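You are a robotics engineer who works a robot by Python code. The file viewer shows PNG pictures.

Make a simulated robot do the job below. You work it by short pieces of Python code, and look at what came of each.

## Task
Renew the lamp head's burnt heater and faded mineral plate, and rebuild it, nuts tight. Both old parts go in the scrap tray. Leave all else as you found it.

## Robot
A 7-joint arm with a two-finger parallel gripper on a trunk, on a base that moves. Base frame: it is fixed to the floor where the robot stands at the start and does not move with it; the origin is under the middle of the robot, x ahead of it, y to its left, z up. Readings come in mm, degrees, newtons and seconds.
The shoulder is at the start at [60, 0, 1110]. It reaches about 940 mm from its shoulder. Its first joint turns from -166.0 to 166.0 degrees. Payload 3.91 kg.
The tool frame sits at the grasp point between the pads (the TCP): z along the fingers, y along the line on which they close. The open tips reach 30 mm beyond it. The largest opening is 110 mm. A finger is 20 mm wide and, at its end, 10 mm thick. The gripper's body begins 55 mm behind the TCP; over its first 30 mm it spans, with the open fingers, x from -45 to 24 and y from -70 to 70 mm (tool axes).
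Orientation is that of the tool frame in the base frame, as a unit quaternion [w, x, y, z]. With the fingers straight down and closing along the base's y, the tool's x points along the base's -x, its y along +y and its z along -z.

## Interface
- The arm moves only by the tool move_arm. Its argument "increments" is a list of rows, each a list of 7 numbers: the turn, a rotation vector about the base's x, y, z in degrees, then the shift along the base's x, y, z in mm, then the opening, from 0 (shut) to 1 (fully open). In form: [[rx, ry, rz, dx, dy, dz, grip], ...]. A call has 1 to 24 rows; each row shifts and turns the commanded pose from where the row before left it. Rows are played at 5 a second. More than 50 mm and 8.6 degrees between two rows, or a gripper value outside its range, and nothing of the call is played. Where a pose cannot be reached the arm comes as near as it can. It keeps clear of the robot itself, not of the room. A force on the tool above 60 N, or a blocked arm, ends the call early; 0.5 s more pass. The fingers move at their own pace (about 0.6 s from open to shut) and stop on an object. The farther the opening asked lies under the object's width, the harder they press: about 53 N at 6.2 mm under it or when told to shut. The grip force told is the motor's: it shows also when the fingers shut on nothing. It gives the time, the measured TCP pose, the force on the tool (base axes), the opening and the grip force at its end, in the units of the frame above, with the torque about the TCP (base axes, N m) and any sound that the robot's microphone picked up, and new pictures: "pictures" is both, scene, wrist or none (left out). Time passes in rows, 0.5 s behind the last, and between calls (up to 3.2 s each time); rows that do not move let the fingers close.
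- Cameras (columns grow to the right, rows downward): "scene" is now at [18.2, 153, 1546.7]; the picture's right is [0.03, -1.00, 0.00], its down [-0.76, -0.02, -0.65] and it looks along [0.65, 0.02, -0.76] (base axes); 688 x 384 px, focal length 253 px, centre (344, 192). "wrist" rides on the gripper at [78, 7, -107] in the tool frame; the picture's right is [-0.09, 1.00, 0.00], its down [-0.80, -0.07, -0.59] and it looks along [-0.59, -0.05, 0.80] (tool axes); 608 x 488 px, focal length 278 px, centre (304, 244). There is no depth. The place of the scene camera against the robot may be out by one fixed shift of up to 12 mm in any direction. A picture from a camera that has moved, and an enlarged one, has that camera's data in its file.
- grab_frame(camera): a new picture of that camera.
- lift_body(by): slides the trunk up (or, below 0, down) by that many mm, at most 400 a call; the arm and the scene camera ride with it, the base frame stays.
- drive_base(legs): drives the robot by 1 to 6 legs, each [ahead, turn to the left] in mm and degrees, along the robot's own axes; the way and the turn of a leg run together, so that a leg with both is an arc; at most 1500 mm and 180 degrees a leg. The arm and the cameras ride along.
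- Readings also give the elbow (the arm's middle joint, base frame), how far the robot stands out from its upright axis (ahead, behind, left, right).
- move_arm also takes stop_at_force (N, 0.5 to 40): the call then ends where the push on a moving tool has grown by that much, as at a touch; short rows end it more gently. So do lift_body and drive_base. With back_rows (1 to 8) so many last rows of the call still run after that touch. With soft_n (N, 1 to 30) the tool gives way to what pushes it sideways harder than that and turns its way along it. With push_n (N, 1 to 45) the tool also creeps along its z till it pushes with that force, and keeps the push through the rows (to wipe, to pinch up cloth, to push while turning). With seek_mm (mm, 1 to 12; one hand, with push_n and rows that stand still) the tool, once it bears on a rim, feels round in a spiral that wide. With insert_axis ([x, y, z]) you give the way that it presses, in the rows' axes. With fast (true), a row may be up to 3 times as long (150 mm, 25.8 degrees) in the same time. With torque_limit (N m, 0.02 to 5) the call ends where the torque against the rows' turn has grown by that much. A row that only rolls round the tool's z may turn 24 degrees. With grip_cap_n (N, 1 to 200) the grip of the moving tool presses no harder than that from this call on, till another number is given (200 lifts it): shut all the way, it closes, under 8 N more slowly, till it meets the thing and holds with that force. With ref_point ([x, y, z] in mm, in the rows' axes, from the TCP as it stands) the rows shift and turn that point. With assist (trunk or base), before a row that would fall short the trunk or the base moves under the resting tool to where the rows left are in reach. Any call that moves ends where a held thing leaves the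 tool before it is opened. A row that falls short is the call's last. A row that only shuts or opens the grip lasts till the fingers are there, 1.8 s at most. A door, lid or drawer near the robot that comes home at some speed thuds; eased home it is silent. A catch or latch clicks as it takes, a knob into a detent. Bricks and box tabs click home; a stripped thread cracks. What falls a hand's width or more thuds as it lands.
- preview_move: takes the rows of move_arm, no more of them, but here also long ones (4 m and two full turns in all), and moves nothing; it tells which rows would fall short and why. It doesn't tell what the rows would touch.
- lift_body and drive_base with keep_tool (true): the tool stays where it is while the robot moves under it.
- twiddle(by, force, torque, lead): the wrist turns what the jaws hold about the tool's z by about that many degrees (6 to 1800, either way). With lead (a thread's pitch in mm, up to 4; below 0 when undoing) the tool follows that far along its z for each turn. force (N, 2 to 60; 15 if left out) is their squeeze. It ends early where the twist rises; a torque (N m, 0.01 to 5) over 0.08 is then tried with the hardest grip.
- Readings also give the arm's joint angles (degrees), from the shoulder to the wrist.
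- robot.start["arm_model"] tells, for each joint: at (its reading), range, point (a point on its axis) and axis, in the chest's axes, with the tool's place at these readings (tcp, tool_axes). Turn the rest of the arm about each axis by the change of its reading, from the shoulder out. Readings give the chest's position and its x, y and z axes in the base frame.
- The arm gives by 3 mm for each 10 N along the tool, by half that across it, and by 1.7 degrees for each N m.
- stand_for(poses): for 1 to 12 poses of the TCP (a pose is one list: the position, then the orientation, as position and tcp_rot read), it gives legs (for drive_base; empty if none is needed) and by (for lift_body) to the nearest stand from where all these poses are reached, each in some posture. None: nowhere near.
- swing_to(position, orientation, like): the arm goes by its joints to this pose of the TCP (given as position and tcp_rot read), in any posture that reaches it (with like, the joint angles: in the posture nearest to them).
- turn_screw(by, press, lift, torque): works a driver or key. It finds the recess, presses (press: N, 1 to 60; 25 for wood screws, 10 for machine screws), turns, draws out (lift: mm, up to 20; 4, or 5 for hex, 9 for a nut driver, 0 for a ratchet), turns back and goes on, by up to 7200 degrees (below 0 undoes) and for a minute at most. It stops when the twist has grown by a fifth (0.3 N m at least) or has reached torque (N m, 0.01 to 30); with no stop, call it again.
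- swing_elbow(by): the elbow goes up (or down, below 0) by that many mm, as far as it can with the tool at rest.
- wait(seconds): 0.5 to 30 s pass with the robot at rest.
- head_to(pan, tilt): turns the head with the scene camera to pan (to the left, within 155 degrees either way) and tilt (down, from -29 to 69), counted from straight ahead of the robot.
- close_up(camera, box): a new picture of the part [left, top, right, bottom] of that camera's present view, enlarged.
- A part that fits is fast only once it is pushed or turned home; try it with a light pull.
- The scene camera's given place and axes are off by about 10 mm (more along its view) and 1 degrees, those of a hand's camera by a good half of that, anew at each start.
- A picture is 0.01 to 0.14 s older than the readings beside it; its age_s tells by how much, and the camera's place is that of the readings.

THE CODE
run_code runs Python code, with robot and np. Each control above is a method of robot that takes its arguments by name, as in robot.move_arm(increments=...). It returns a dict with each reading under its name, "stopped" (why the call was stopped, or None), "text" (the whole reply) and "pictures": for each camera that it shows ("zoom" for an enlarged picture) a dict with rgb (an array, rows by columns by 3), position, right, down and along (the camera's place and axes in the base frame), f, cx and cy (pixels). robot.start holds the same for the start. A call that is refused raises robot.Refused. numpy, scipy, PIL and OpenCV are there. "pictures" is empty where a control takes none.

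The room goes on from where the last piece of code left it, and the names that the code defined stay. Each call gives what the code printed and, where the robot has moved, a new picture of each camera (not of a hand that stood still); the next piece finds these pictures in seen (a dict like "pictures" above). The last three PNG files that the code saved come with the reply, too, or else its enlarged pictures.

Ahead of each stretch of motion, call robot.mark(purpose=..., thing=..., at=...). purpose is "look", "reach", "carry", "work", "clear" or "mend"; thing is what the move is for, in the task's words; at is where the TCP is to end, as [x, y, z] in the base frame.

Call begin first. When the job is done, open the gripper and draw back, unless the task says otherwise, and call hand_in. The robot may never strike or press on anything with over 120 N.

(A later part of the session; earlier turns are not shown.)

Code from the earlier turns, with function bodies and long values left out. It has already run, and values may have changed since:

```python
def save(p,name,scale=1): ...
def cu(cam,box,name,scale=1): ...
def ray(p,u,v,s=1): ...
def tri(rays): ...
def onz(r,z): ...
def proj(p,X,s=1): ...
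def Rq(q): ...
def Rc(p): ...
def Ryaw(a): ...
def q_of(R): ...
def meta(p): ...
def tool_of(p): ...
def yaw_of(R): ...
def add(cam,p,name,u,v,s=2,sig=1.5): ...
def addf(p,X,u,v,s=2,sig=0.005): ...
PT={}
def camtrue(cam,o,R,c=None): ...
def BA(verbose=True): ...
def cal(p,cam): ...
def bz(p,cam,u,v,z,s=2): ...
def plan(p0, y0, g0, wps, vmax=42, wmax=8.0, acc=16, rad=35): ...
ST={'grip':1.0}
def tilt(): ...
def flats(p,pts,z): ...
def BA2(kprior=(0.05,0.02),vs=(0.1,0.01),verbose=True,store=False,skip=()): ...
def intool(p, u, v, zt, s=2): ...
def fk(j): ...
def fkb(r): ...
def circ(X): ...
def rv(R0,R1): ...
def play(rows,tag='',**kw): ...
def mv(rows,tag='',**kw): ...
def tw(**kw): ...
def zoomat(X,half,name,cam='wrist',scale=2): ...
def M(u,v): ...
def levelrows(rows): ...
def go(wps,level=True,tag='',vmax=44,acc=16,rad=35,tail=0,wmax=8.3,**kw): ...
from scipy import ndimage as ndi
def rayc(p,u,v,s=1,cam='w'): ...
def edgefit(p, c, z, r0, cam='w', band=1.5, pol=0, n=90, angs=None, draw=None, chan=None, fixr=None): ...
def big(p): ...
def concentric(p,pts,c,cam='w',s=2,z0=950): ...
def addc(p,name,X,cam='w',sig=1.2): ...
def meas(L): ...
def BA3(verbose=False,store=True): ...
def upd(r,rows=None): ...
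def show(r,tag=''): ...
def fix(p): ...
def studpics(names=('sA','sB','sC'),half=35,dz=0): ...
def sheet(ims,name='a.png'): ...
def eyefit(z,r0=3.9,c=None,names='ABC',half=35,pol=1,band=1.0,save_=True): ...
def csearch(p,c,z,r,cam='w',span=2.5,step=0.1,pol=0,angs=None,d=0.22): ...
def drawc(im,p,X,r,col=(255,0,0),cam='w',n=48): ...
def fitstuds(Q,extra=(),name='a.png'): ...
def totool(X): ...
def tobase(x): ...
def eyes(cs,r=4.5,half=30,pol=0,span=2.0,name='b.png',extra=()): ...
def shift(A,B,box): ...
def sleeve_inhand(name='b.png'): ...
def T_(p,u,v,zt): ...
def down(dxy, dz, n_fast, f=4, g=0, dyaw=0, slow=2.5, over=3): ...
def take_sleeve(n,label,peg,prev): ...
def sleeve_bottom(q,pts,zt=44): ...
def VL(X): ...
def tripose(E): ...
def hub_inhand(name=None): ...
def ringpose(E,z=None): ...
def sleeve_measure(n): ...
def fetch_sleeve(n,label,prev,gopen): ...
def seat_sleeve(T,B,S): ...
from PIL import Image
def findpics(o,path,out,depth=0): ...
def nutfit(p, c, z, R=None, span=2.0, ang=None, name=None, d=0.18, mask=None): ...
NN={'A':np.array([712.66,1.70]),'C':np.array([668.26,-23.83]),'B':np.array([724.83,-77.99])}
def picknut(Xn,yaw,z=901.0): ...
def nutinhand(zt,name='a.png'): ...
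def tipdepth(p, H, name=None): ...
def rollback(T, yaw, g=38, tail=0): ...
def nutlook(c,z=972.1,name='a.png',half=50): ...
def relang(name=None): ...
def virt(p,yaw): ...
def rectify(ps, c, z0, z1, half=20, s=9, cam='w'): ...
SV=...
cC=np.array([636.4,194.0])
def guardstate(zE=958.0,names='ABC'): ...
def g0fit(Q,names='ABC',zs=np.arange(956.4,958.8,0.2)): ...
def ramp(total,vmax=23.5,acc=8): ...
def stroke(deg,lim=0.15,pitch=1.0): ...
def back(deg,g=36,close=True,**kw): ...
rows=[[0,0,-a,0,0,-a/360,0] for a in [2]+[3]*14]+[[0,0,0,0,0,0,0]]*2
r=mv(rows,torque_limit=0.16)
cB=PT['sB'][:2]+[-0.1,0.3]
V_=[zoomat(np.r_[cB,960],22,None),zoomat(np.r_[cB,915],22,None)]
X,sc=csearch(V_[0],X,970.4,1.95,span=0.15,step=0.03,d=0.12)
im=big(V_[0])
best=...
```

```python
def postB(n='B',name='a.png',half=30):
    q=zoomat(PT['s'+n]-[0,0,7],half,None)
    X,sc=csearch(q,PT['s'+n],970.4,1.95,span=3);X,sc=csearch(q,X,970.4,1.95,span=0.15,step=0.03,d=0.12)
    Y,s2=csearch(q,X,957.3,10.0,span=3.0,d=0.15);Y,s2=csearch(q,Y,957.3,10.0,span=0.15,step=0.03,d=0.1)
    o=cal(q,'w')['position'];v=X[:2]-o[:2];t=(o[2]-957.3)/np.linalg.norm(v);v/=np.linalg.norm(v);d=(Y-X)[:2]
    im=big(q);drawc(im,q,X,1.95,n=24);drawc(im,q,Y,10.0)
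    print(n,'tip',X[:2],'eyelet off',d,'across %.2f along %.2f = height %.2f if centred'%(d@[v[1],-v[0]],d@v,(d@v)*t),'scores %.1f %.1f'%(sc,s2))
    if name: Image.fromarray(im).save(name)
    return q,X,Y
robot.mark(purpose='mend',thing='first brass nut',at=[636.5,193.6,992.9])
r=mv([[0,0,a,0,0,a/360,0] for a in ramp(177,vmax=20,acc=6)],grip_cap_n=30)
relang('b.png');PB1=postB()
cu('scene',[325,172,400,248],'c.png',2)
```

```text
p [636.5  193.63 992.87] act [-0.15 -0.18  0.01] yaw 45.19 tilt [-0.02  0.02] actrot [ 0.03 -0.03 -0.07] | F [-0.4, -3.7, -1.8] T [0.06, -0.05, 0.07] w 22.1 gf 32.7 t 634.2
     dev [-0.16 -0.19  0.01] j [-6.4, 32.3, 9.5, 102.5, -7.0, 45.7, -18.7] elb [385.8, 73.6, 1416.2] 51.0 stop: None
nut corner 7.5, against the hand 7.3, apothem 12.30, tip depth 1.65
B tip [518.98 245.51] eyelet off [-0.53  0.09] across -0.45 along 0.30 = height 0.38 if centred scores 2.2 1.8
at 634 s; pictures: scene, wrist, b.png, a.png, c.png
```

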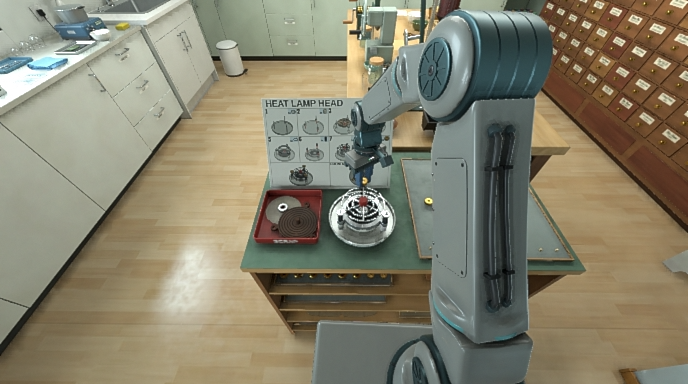

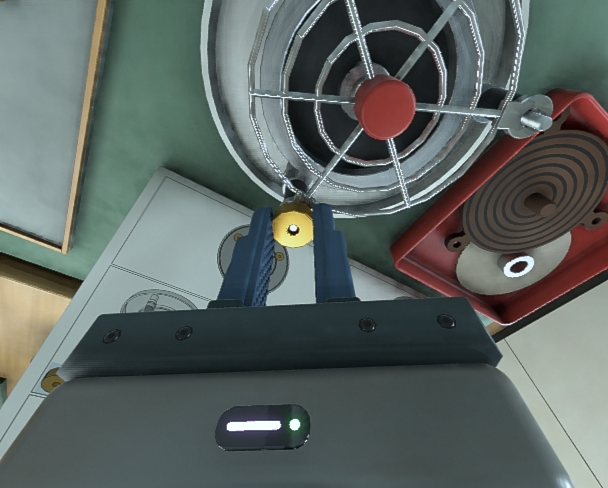

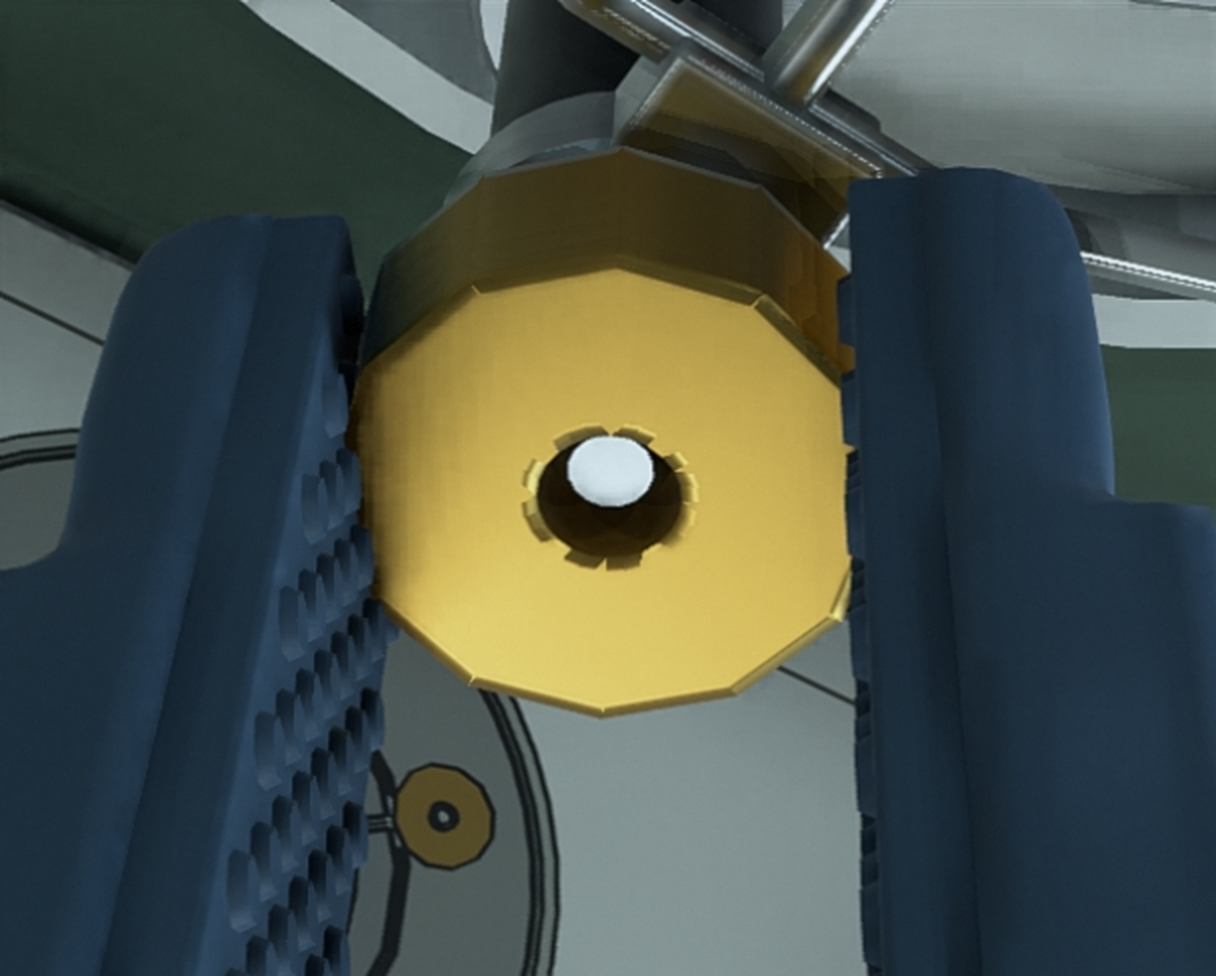

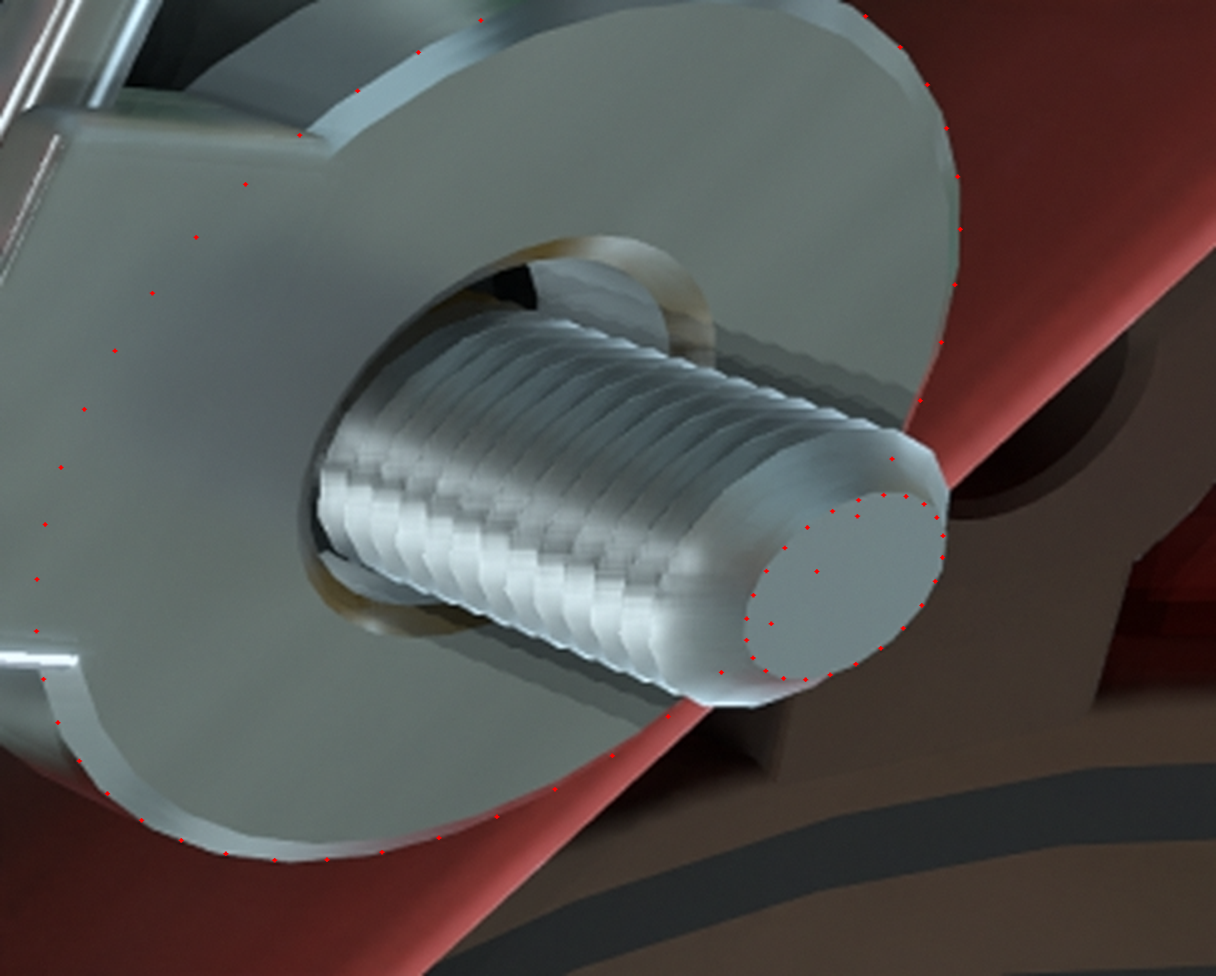

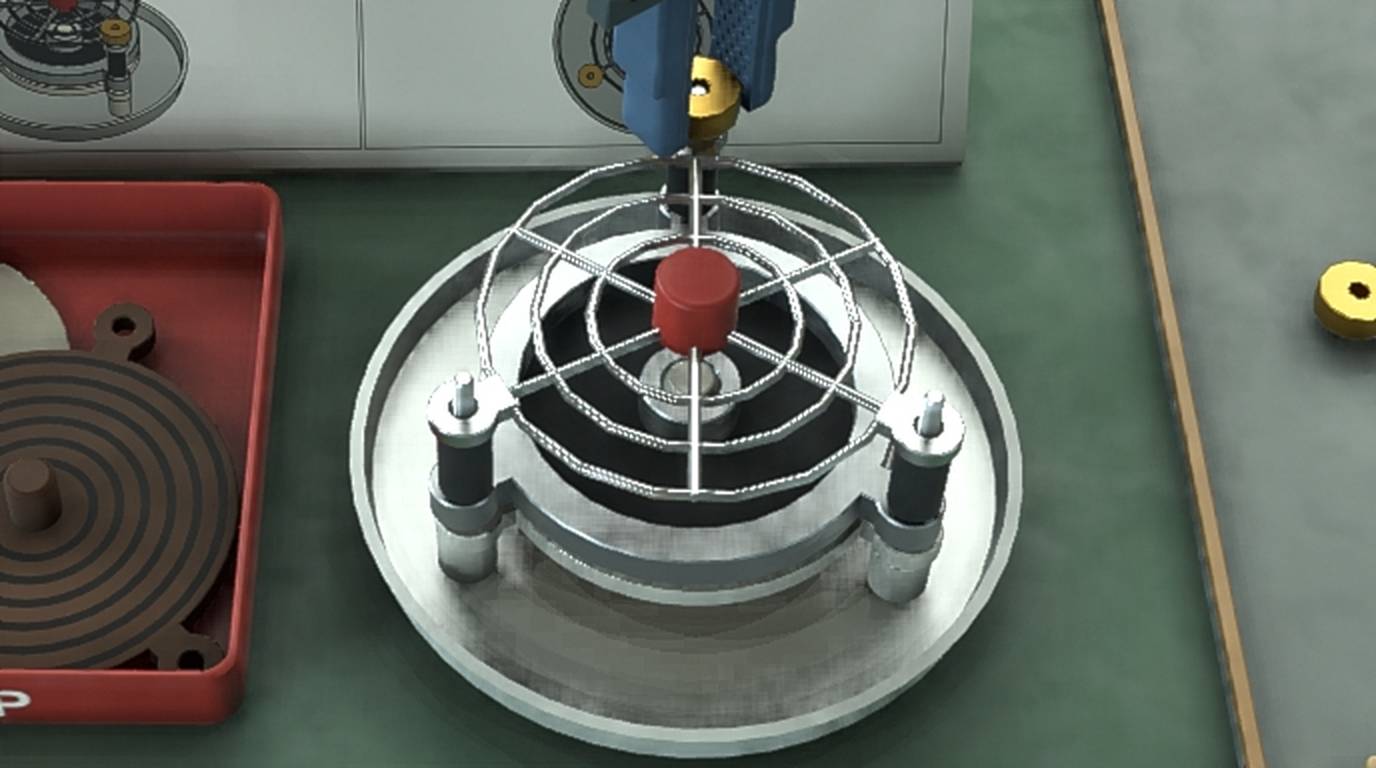

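```python
p=ST['p'].copy();y=ST['yaw'];NN['C']=np.array([668.5,-24.1])
robot.mark(purpose='clear',thing='first brass nut',at=[p[0],p[1],1025])
mv([[0,0,0,0,0,0,38]])
PB2=postB(name=None)
robot.mark(purpose='reach',thing='second brass nut',at=[*NN['C'],901])
r=go([([p[0],p[1],1025],y,38),([660,60,1015],46,38),([*NN['C'],975],46,38),([*NN['C'],928],46,38)],rad=22,acc=13,vmax=40)
SV2=[zoomat(np.array([636.4,194,h]),40,None) for h in (885,935,910,966,955)]
Image.fromarray(np.hstack([rectify([SV[3],SV[2],SV[1],SV[4],SV[0]],cC,875,982),rectify(SV2,cC,875,982)])).save('a.png')
Image.fromarray(rectify(SV2[3:],cC,942,978,half=18,s=28)).save('b.png')
qn=zoomat(np.r_[NN['C'],879.5],45,None);X_,a_,R_,s_,im=nutfit(qn,NN['C'],879.1);H_,sc=csearch(qn,X_,879.0,3.4,span=0.8,step=0.04,pol=1);print('C',X_,a_,R_,H_,totool(H_))
```

```text
p [636.58 193.64 993.2 ] act [0.13 0.01 0.52] yaw 45.15 tilt [-0.03  0.02] actrot [ 0.02 -0.02 -0.11] | F [-0.06, -0.4, -1.32] T [-0.01, -0.01, 0.01] w 38.1 gf 0.0 t 635.4
     dev [0.33 0.03 1.31] j [-6.4, 32.2, 9.5, 102.4, -7.0, 45.9, -18.6] elb [385.8, 75.3, 1417.3] 51.0 stop: None
B tip [519.38 244.71] eyelet off [-0.53  0.1 ] across -0.44 along 0.31 = height 0.40 if centred scores 2.2 1.8
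 p [668.51 -24.08 928.01] act [0.08 0.19 0.13] yaw 46.00 tilt [-0.01  0.01] actrot [ 0.16 -0.27  0.06] | F [-0.4, 0.2, -0.5] T [0.01, 0.02, 0.03] w 38.1 gf 0.1 t 638.1
     dev [0.1  0.25 0.17] j [16.5, 38.7, 6.9, 103.8, -6.7, 37.6, -44.9] elb [421.4, -25.8, 1388.2] 51.0 stop: None
elevation 22.0
elevation 21.8
elevation 15.9
C [669.15 -23.82 879.1 ] 13.766692337704818 12.901657924519306 [669.39 -23.7  879.  ] [-0.42 -0.38 49.15]
at 638 s; pictures: scene, wrist, a.png, b.png
```

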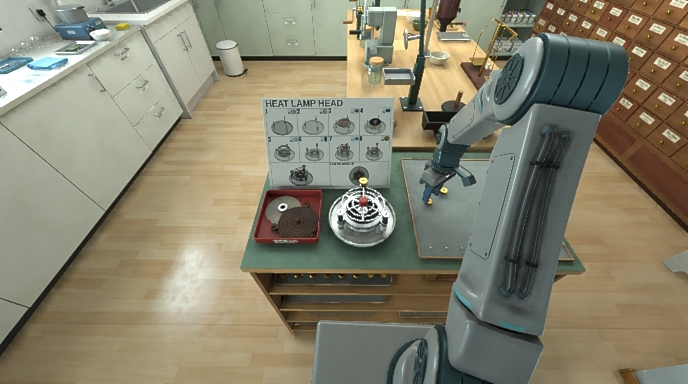

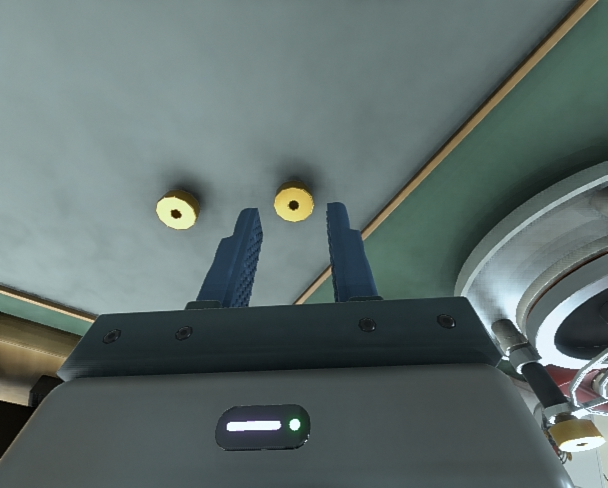

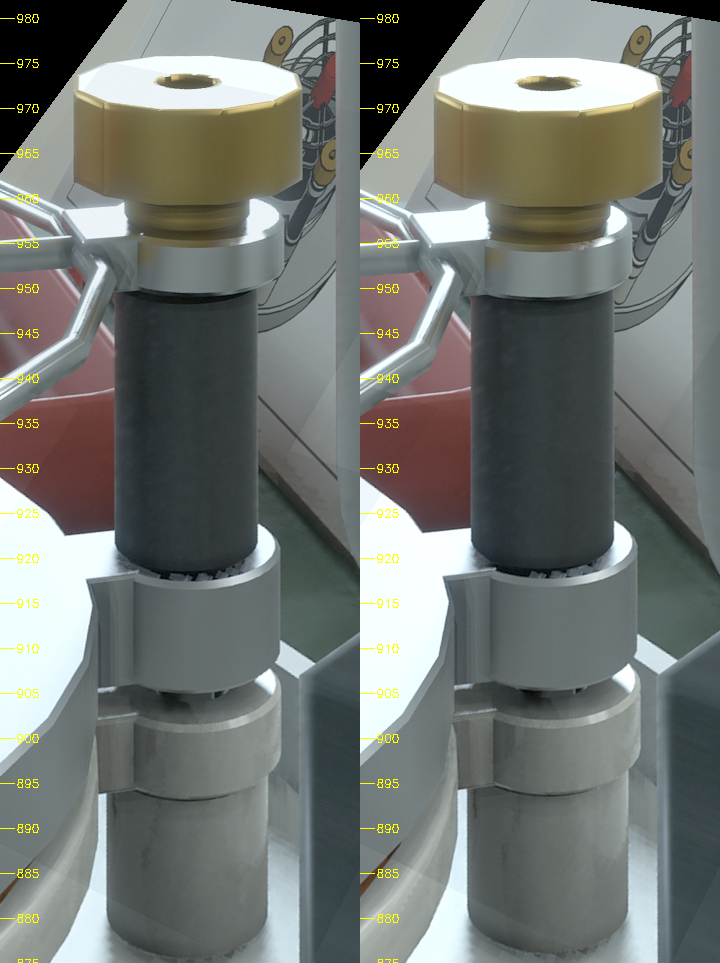

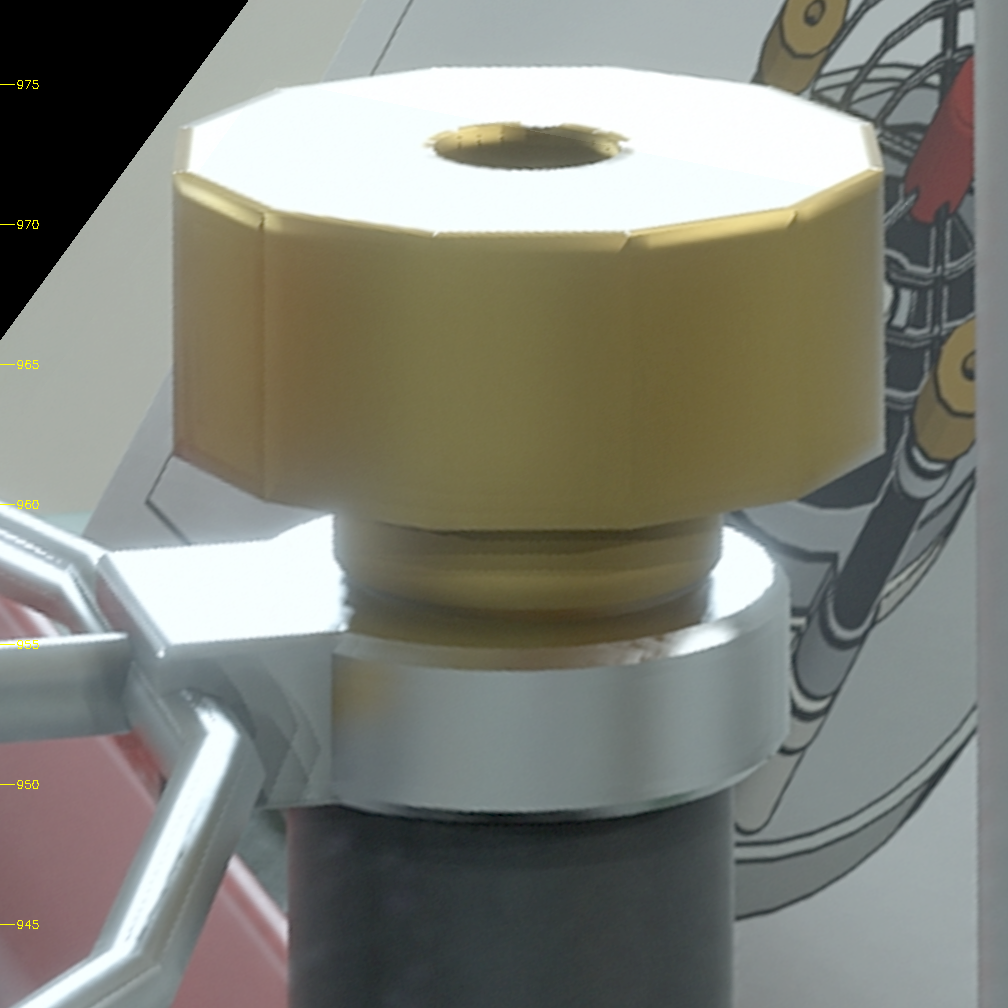

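```python
r=picknut(np.array([669.0,-23.9]),58.3)
X_,H_,R_,a_=nutinhand(ST['pa'][2]-879.1)
```

```text
p [668.93 -23.89 901.07] act [-0.05  0.16  0.1 ] yaw 58.30 tilt [-0.03  0.01] actrot [0.05 0.01 0.01] | F [-0.6, 0.8, 0.3] T [-0.02, 0.03, 0.02] w 22.5 gf 15.6 t 640.6
     dev [-0.13  0.4   0.26] j [18.3, 42.1, 9.3, 103.6, -10.6, 35.2, -54.0] elb [440.3, -37.0, 1368.9] 51.0 stop: None
[668.37 -23.67 879.1 ] corner 3.4 R 12.97 s 2.04 tool [ 0.24  0.44 22.07] hole tool [-0.2   0.2  22.17]
at 641 s; pictures: scene, wrist, a.png
```

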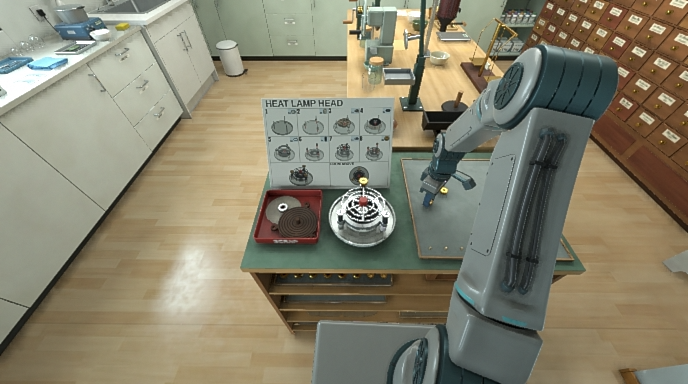

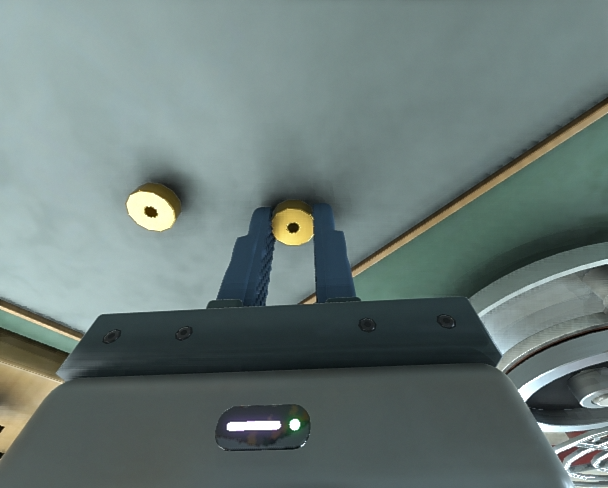

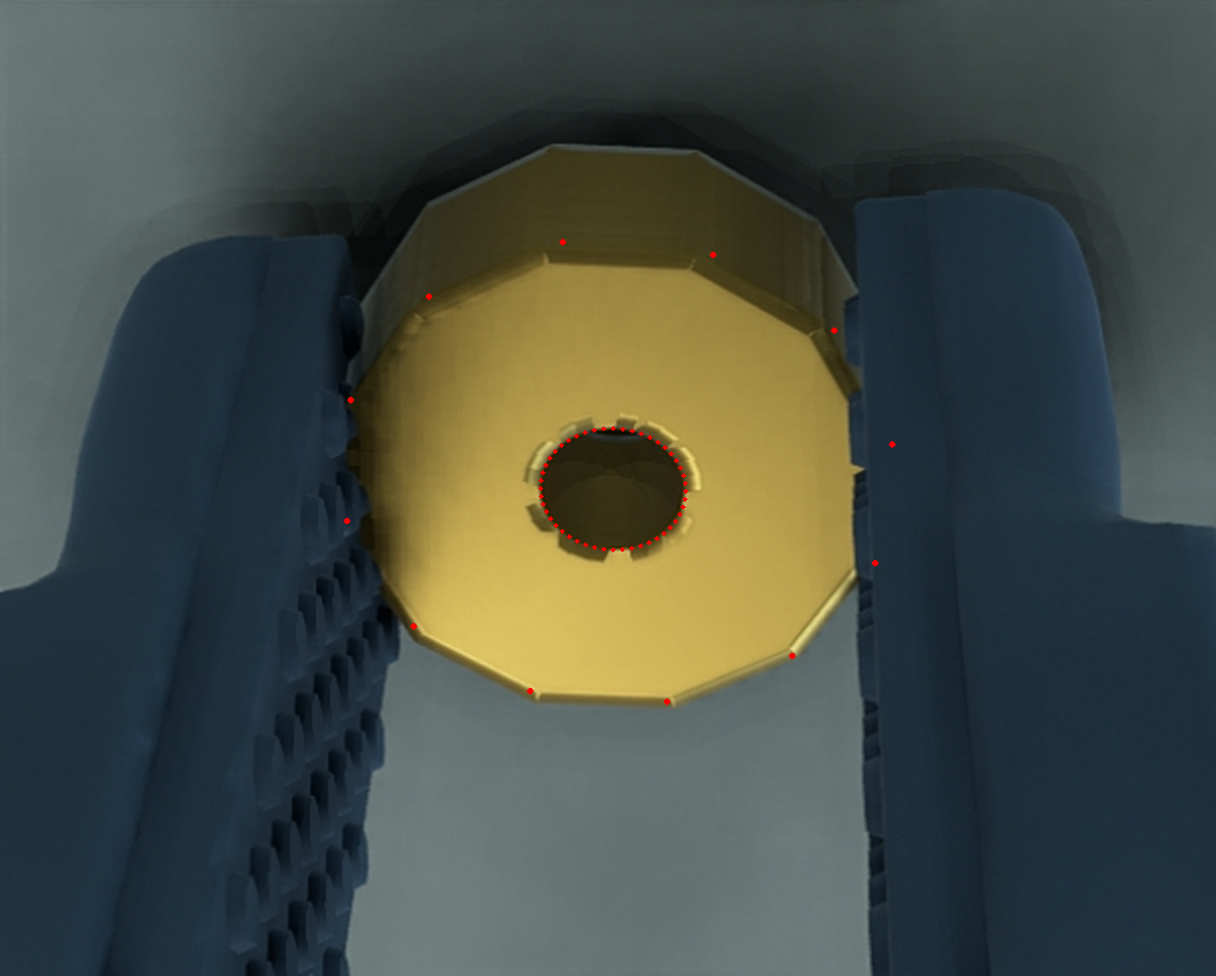

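```python
NH={'hole':totool(H_)};ZT=21.7
p=ST['p'].copy();y=ST['yaw'];T=np.array([519.2,244.9])
robot.mark(purpose='carry',thing='second brass nut',at=[*T,997])
wp=[([p[0],p[1],965],y+8,0),([635,55,1050],y+45,0),([*T,1057],160,0),([*T,1038],170,0)]
rows=levelrows(plan(ST['p'],ST['yaw'],ST['grip'],[(a,b,0) for a,b,c in wp],vmax=42,wmax=8.3,acc=13,rad=22));print(len(rows),robot.preview_move(increments=rows)['text'])
r=play(rows)
X_,H_,R_,a_=nutinhand(ZT+0.4,'b.png')
S=fitstuds(studpics(('sB',),half=30));print(S['sB'],totool(S['sB']))
PB3=postB(name='c.png')
```

```text
17 every row is in reach
 p [ 519.11  244.94 1038.02] act [-0.78  0.33  0.17] yaw 170.01 tilt [-0.01  0.01] actrot [ 0.14 -0.13  0.13] | F [0.2, -0.2, -0.9] T [-0.01, 0.02, 0.02] w 22.5 gf 16.2 t 645.1
     dev [-1.    0.43  0.21] j [11.3, 23.4, 44.5, 117.1, -22.0, 47.7, -117.2] elb [337.4, 25.3, 1450.8] 51.0 stop: None
[ 518.36  245.18 1016.09] corner 26.9 R 13.10 s 2.31 tool [ 0.    0.15 22.1 ] hole tool [-0.08  0.13 22.2 ]
sB [-0.09  0.    0.  ] 1.11
[519.06 244.5  970.44] [ 0.72  0.83 67.74]
B tip [519.   244.47] eyelet off [-0.43  0.1 ] across -0.04 along 0.44 = height 0.98 if centred scores 1.1 2.1
at 645 s; pictures: scene, wrist, b.png, a.png, c.png
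```

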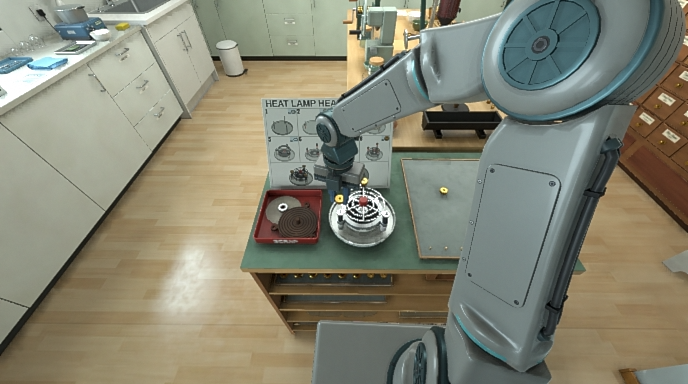

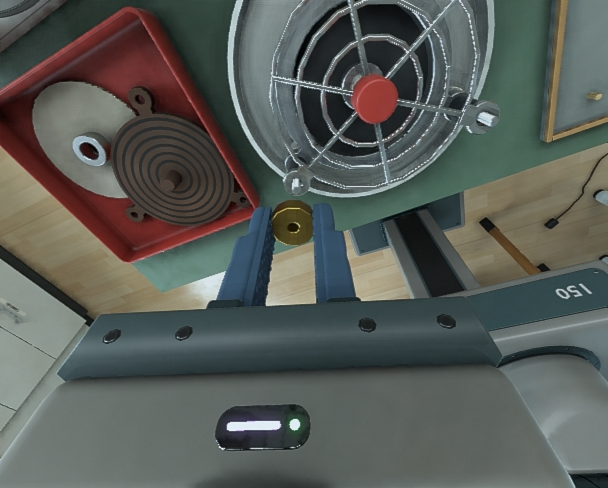

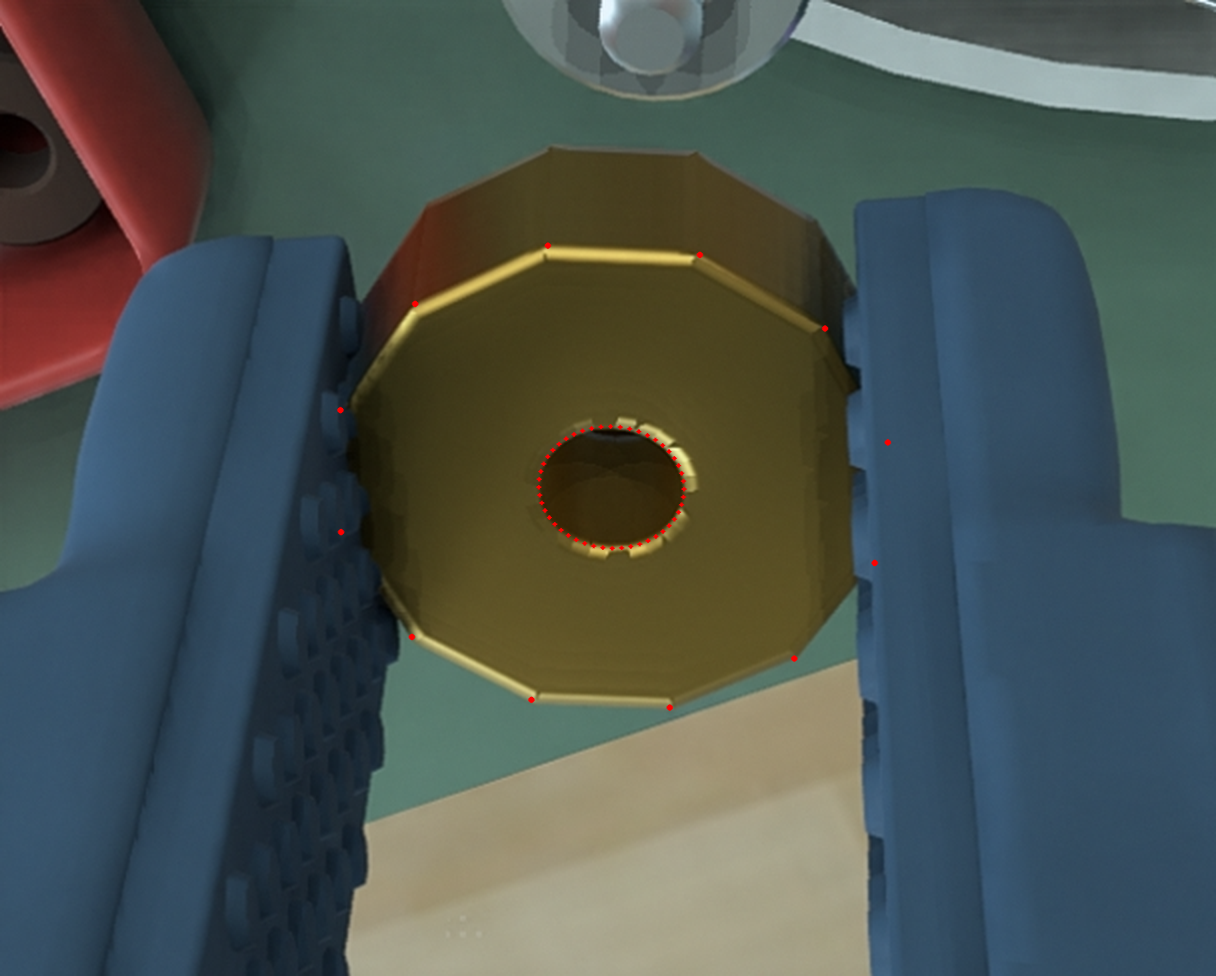

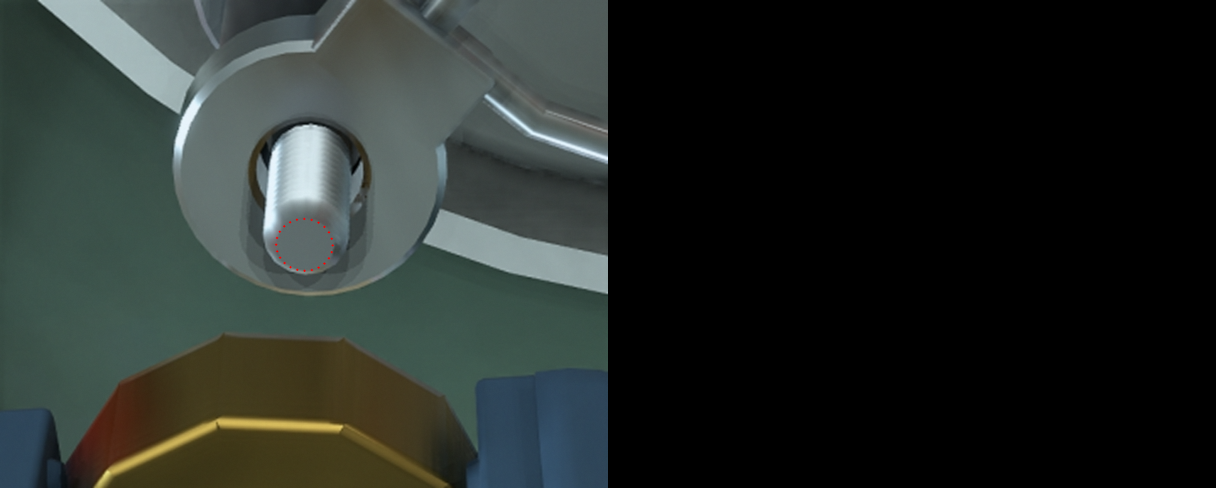

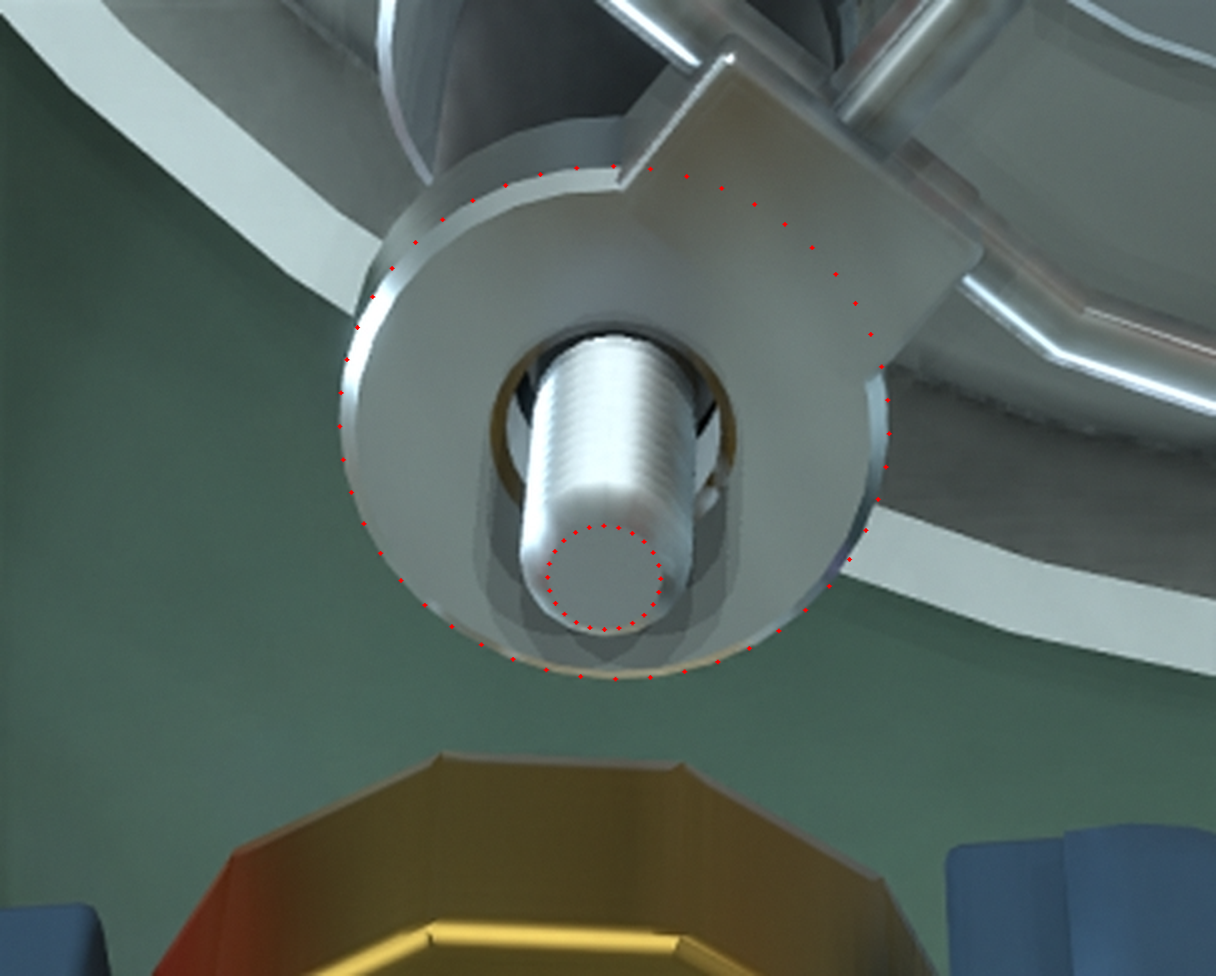

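```python
cor=(S['sB']-tobase(np.r_[NH['hole'][:2],totool(S['sB'])[2]]))[:2]+0.65*(ST['pa']-ST['p'])[:2];print(cor)
r=down(cor,ST['p'][2]-(975.4+ZT),0,f=5,over=2.5)
print(ST['p'],ST['pa'])
X_,H_,R_,a_=nutinhand(ZT+0.4,'b.png')
```

```text
[ 0.3  -0.57]
 p [518.89 244.56 996.51] act [-0.62  0.22  0.  ] yaw 170.06 tilt [-0.03  0.03] actrot [ 0.05 -0.06  0.11] | F [-0.2, -0.1, 0.6] T [-0.01, 0.02, 0.0] w 22.5 gf 16.2 t 647.9
     dev [-1.69  0.6   1.91] j [8.1, 27.7, 41.0, 119.2, -26.8, 42.3, -113.2] elb [360.3, 35.4, 1434.6] 51.0 stop: stopped in row 11: the force on the tool changed by as much as was asked; the commanded pose now lies on the row's line, as far along as the tool got
[518.89 244.56 996.51] [518.26 244.78 996.51]
[518.34 244.57 974.41] corner 26.4 R 13.12 s 2.32 tool [ 0.08  0.23 22.1 ] hole tool [ 0.02  0.12 22.2 ]
at 648 s; pictures: scene, wrist, b.png
```

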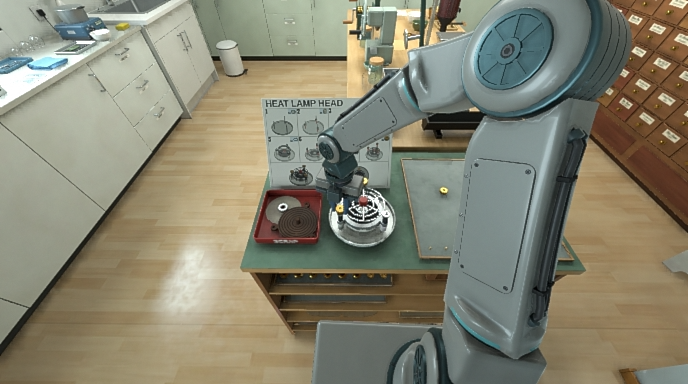

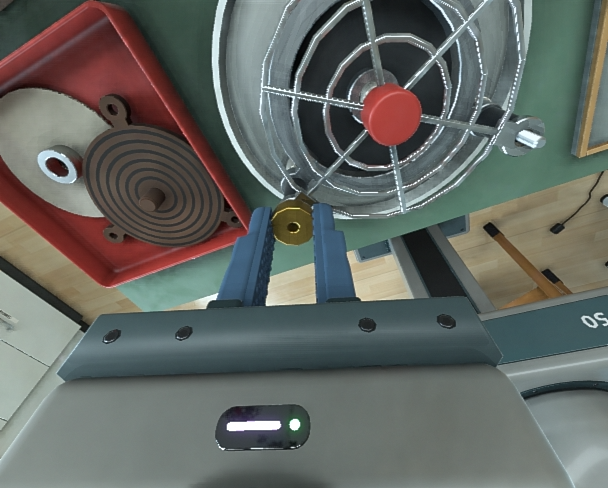

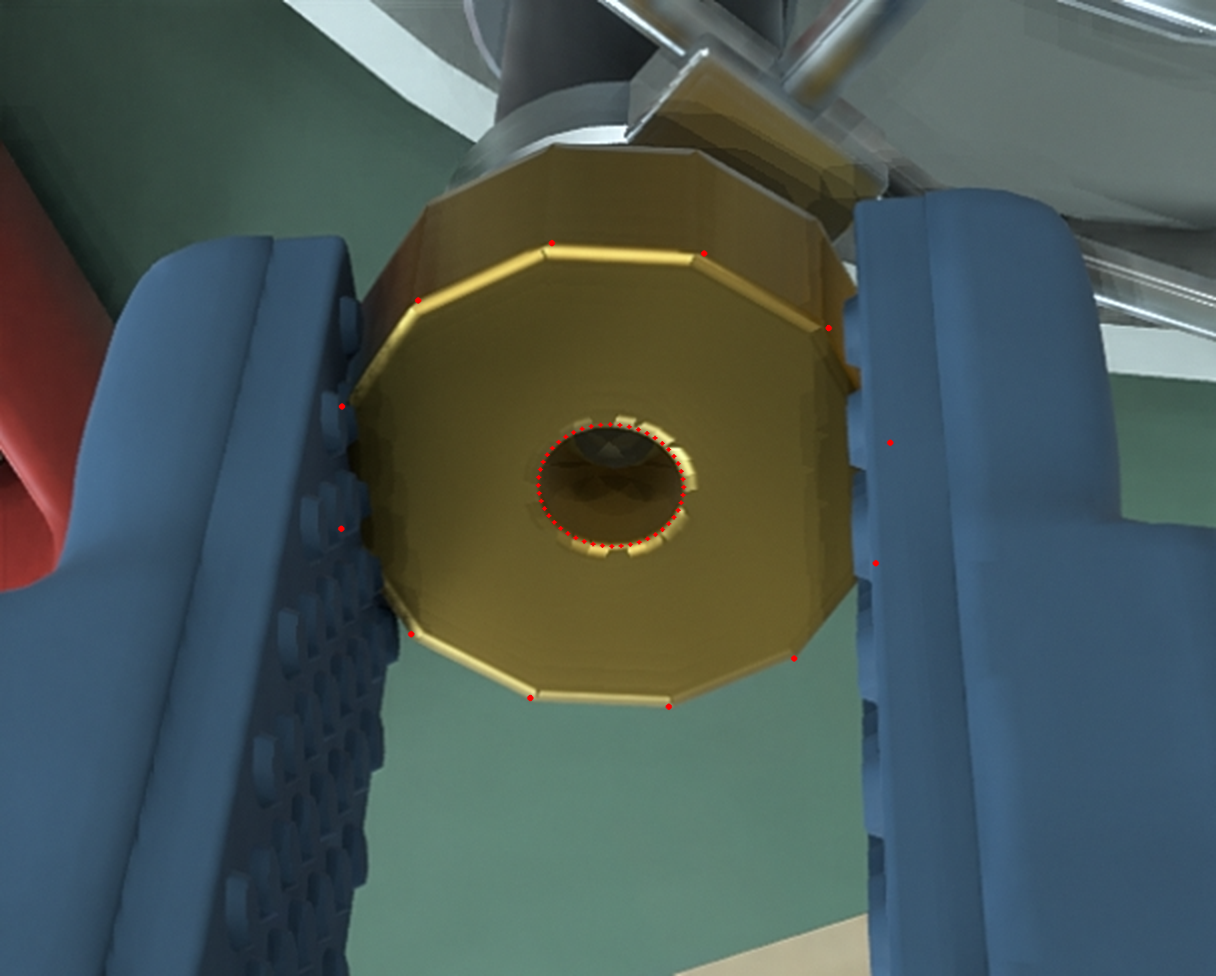

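```python
def depth(zt,name=None):
    X0=tobase(np.array([0,0.2,zt]));qn=zoomat(X0,50,name)
    H_,sc=csearch(qn,X0,X0[2],3.4,span=1.5,step=0.05,pol=1,angs=np.degrees(np.radians(ST['yaw'])+np.radians(np.arange(-130,131,6))))
    q=cal(qn,'w');g=ndi.gaussian_filter(qn['rgb'].astype(float)[:,:,2],0.8);a=np.radians(ST['yaw']+np.arange(-60,61,8));best=[]
    for dz in np.arange(0,7,0.05):
        def samp(rr):
            X=np.c_[H_[0]+rr*np.cos(a),H_[1]+rr*np.sin(a),np.full(len(a),H_[2]-dz)]-q['position'];zz=X@q['along']
            return ndi.map_coordinates(g,[q['cy']+q['f']*(X@q['down'])/zz-0.5,q['cx']+q['f']*(X@q['right'])/zz-0.5],order=1)
        best.append(((samp(1.8)-samp(2.1)).mean(),dz))
    print('hole tool',totool(H_),'tip depth %.2f'%max(best)[1]);return max(best)[1]
depth(ZT+0.4)
robot.mark(purpose='work',thing='second brass nut',at=[519.0,244.6,993.6])
rows=[[0,0,0,0.3,0,-0.5,0]]+[[0,0,-a,0,0,-a/360,0] for a in ramp(300)]
r=mv(rows,torque_limit=0.15)
depth(ZT+0.4,'a.png')
```

```text
hole tool [ 0.14  0.13 22.1 ] tip depth 4.40
 p [518.96 244.59 995.48] act [-0.32  0.05  0.15] yaw -130.03 tilt [-0.03  0.01] actrot [-0.04 -0.05 -0.2 ] | F [0.4, -0.8, 0.0] T [0.01, -0.01, 0.01] w 22.5 gf 15.5 t 651.7
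     dev [-0.83  0.14  0.59] j [-50.9, 25.1, -30.2, 119.1, 19.1, 40.4, 145.7] elb [279.0, 162.9, 1444.1] 51.0 stop: None
hole tool [ 0.15  0.14 22.1 ] tip depth 3.60
at 652 s; pictures: scene, wrist, a.png
```

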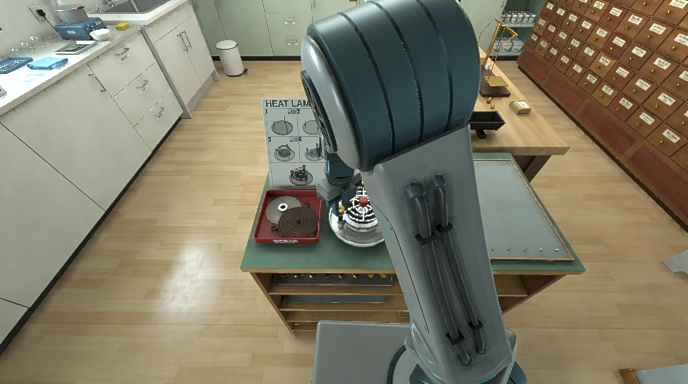

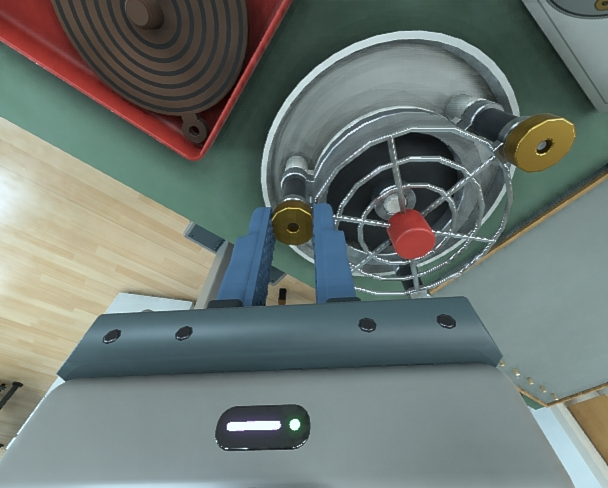

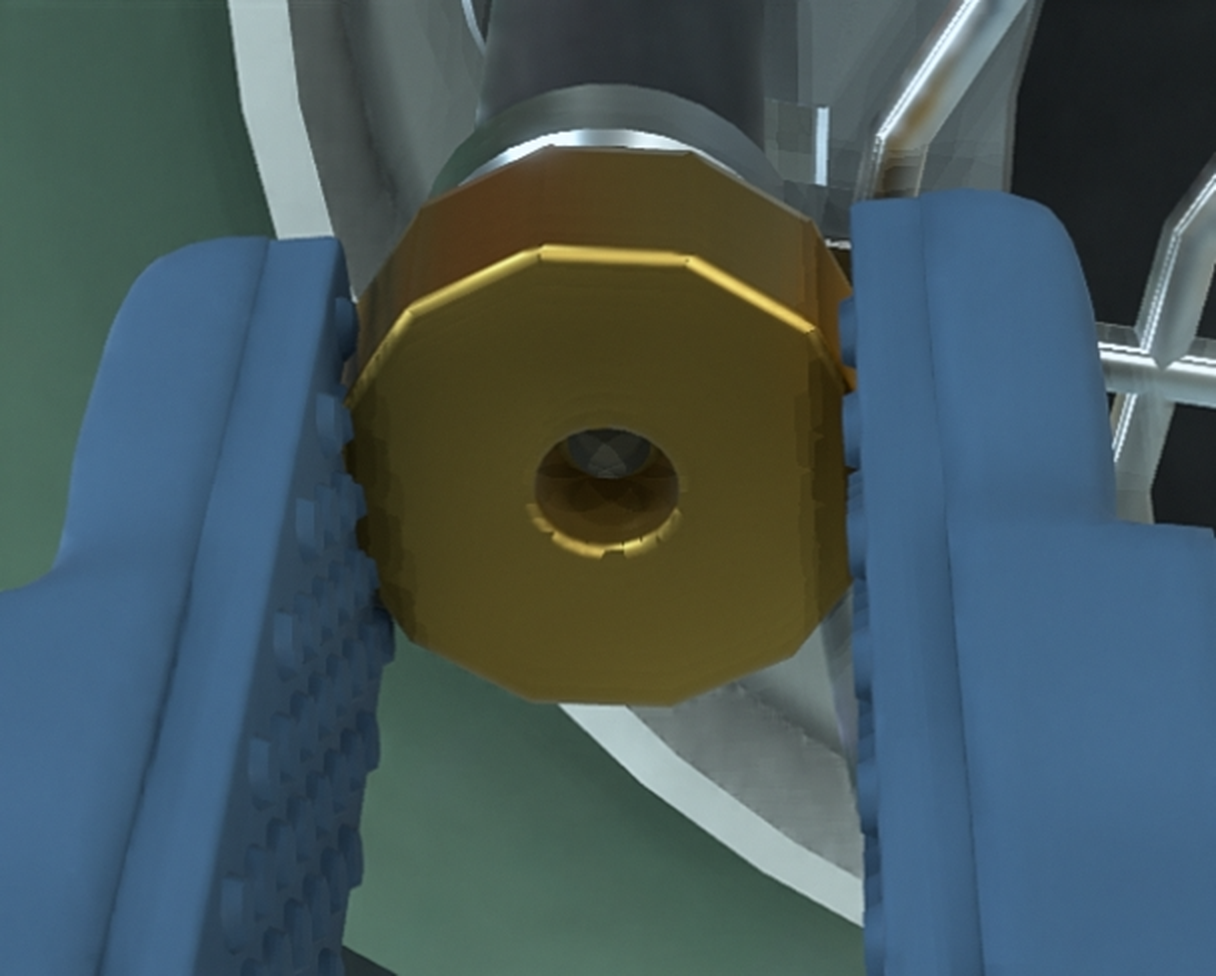

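```python
r=back(330);r=stroke(300);d=depth(ZT+0.4)
if not r['stopped']:
    r=back(300);r=stroke(300);d=depth(ZT+0.4,'a.png')
relang()
```

```text
p [518.93 244.73 995.1 ] act [-0.05  0.23 -0.35] yaw 199.99 tilt [0.02 0.06] actrot [-0.1  -0.08  0.06] | F [-0.3, 0.3, 0.1] T [0.02, -0.03, 0.0] w 23.9 gf 15.7 t 657.2
     dev [-0.12  0.57 -1.04] j [13.4, 30.7, 48.2, 119.0, -33.3, 44.5, -137.4] elb [376.7, 16.2, 1424.1] 51.0 stop: None
 p [518.94 244.75 994.26] act [ 0.34  1.03 -0.39] yaw -100.07 tilt [-0.04  0.05] actrot [ 0.02  0.   -0.16] | F [-1.8, 4.0, 0.3] T [0.1, 0.08, 0.0] w 22.5 gf 16.1 t 661.3
     dev [ 0.35  1.08 -0.41] j [-44.8, 24.2, -22.8, 118.9, 14.6, 39.4, 119.8] elb [285.1, 153.9, 1445.7] 51.0 stop: None
hole tool [-1.58 -0.12 22.1 ] tip depth 1.50
 p [519.03 244.62 993.88] act [ 0.13 -0.19 -0.42] yaw 199.95 tilt [0.01 0.07] actrot [ 0.02 -0.01  0.06] | F [-0.4, 0.3, 0.3] T [0.01, -0.02, 0.02] w 24.0 gf 16.1 t 667.5
     dev [ 0.33 -0.49 -1.17] j [13.8, 31.1, 48.7, 119.0, -33.7, 44.4, -137.1] elb [376.2, 14.9, 1425.1] 51.0 stop: None
 p [519.03 244.62 993.04] act [-0.17 -0.26 -0.3 ] yaw -100.09 tilt [-0.05 -0.  ] actrot [-0.01  0.12 -0.11] | F [-0.5, 3.3, -0.3] T [0.07, 0.02, 0.04] w 23.9 gf 15.5 t 671.4
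     dev [-0.18 -0.27 -0.31] j [-44.5, 24.3, -22.6, 119.0, 14.6, 39.4, 119.6] elb [289.0, 154.2, 1446.8] 51.0 stop: None
hole tool [-1.52 -0.04 22.1 ] tip depth 1.95
nut corner 10.0, against the hand 5.1, apothem 12.70, tip depth 2.10
at 671 s; pictures: scene, wrist, a.png
```

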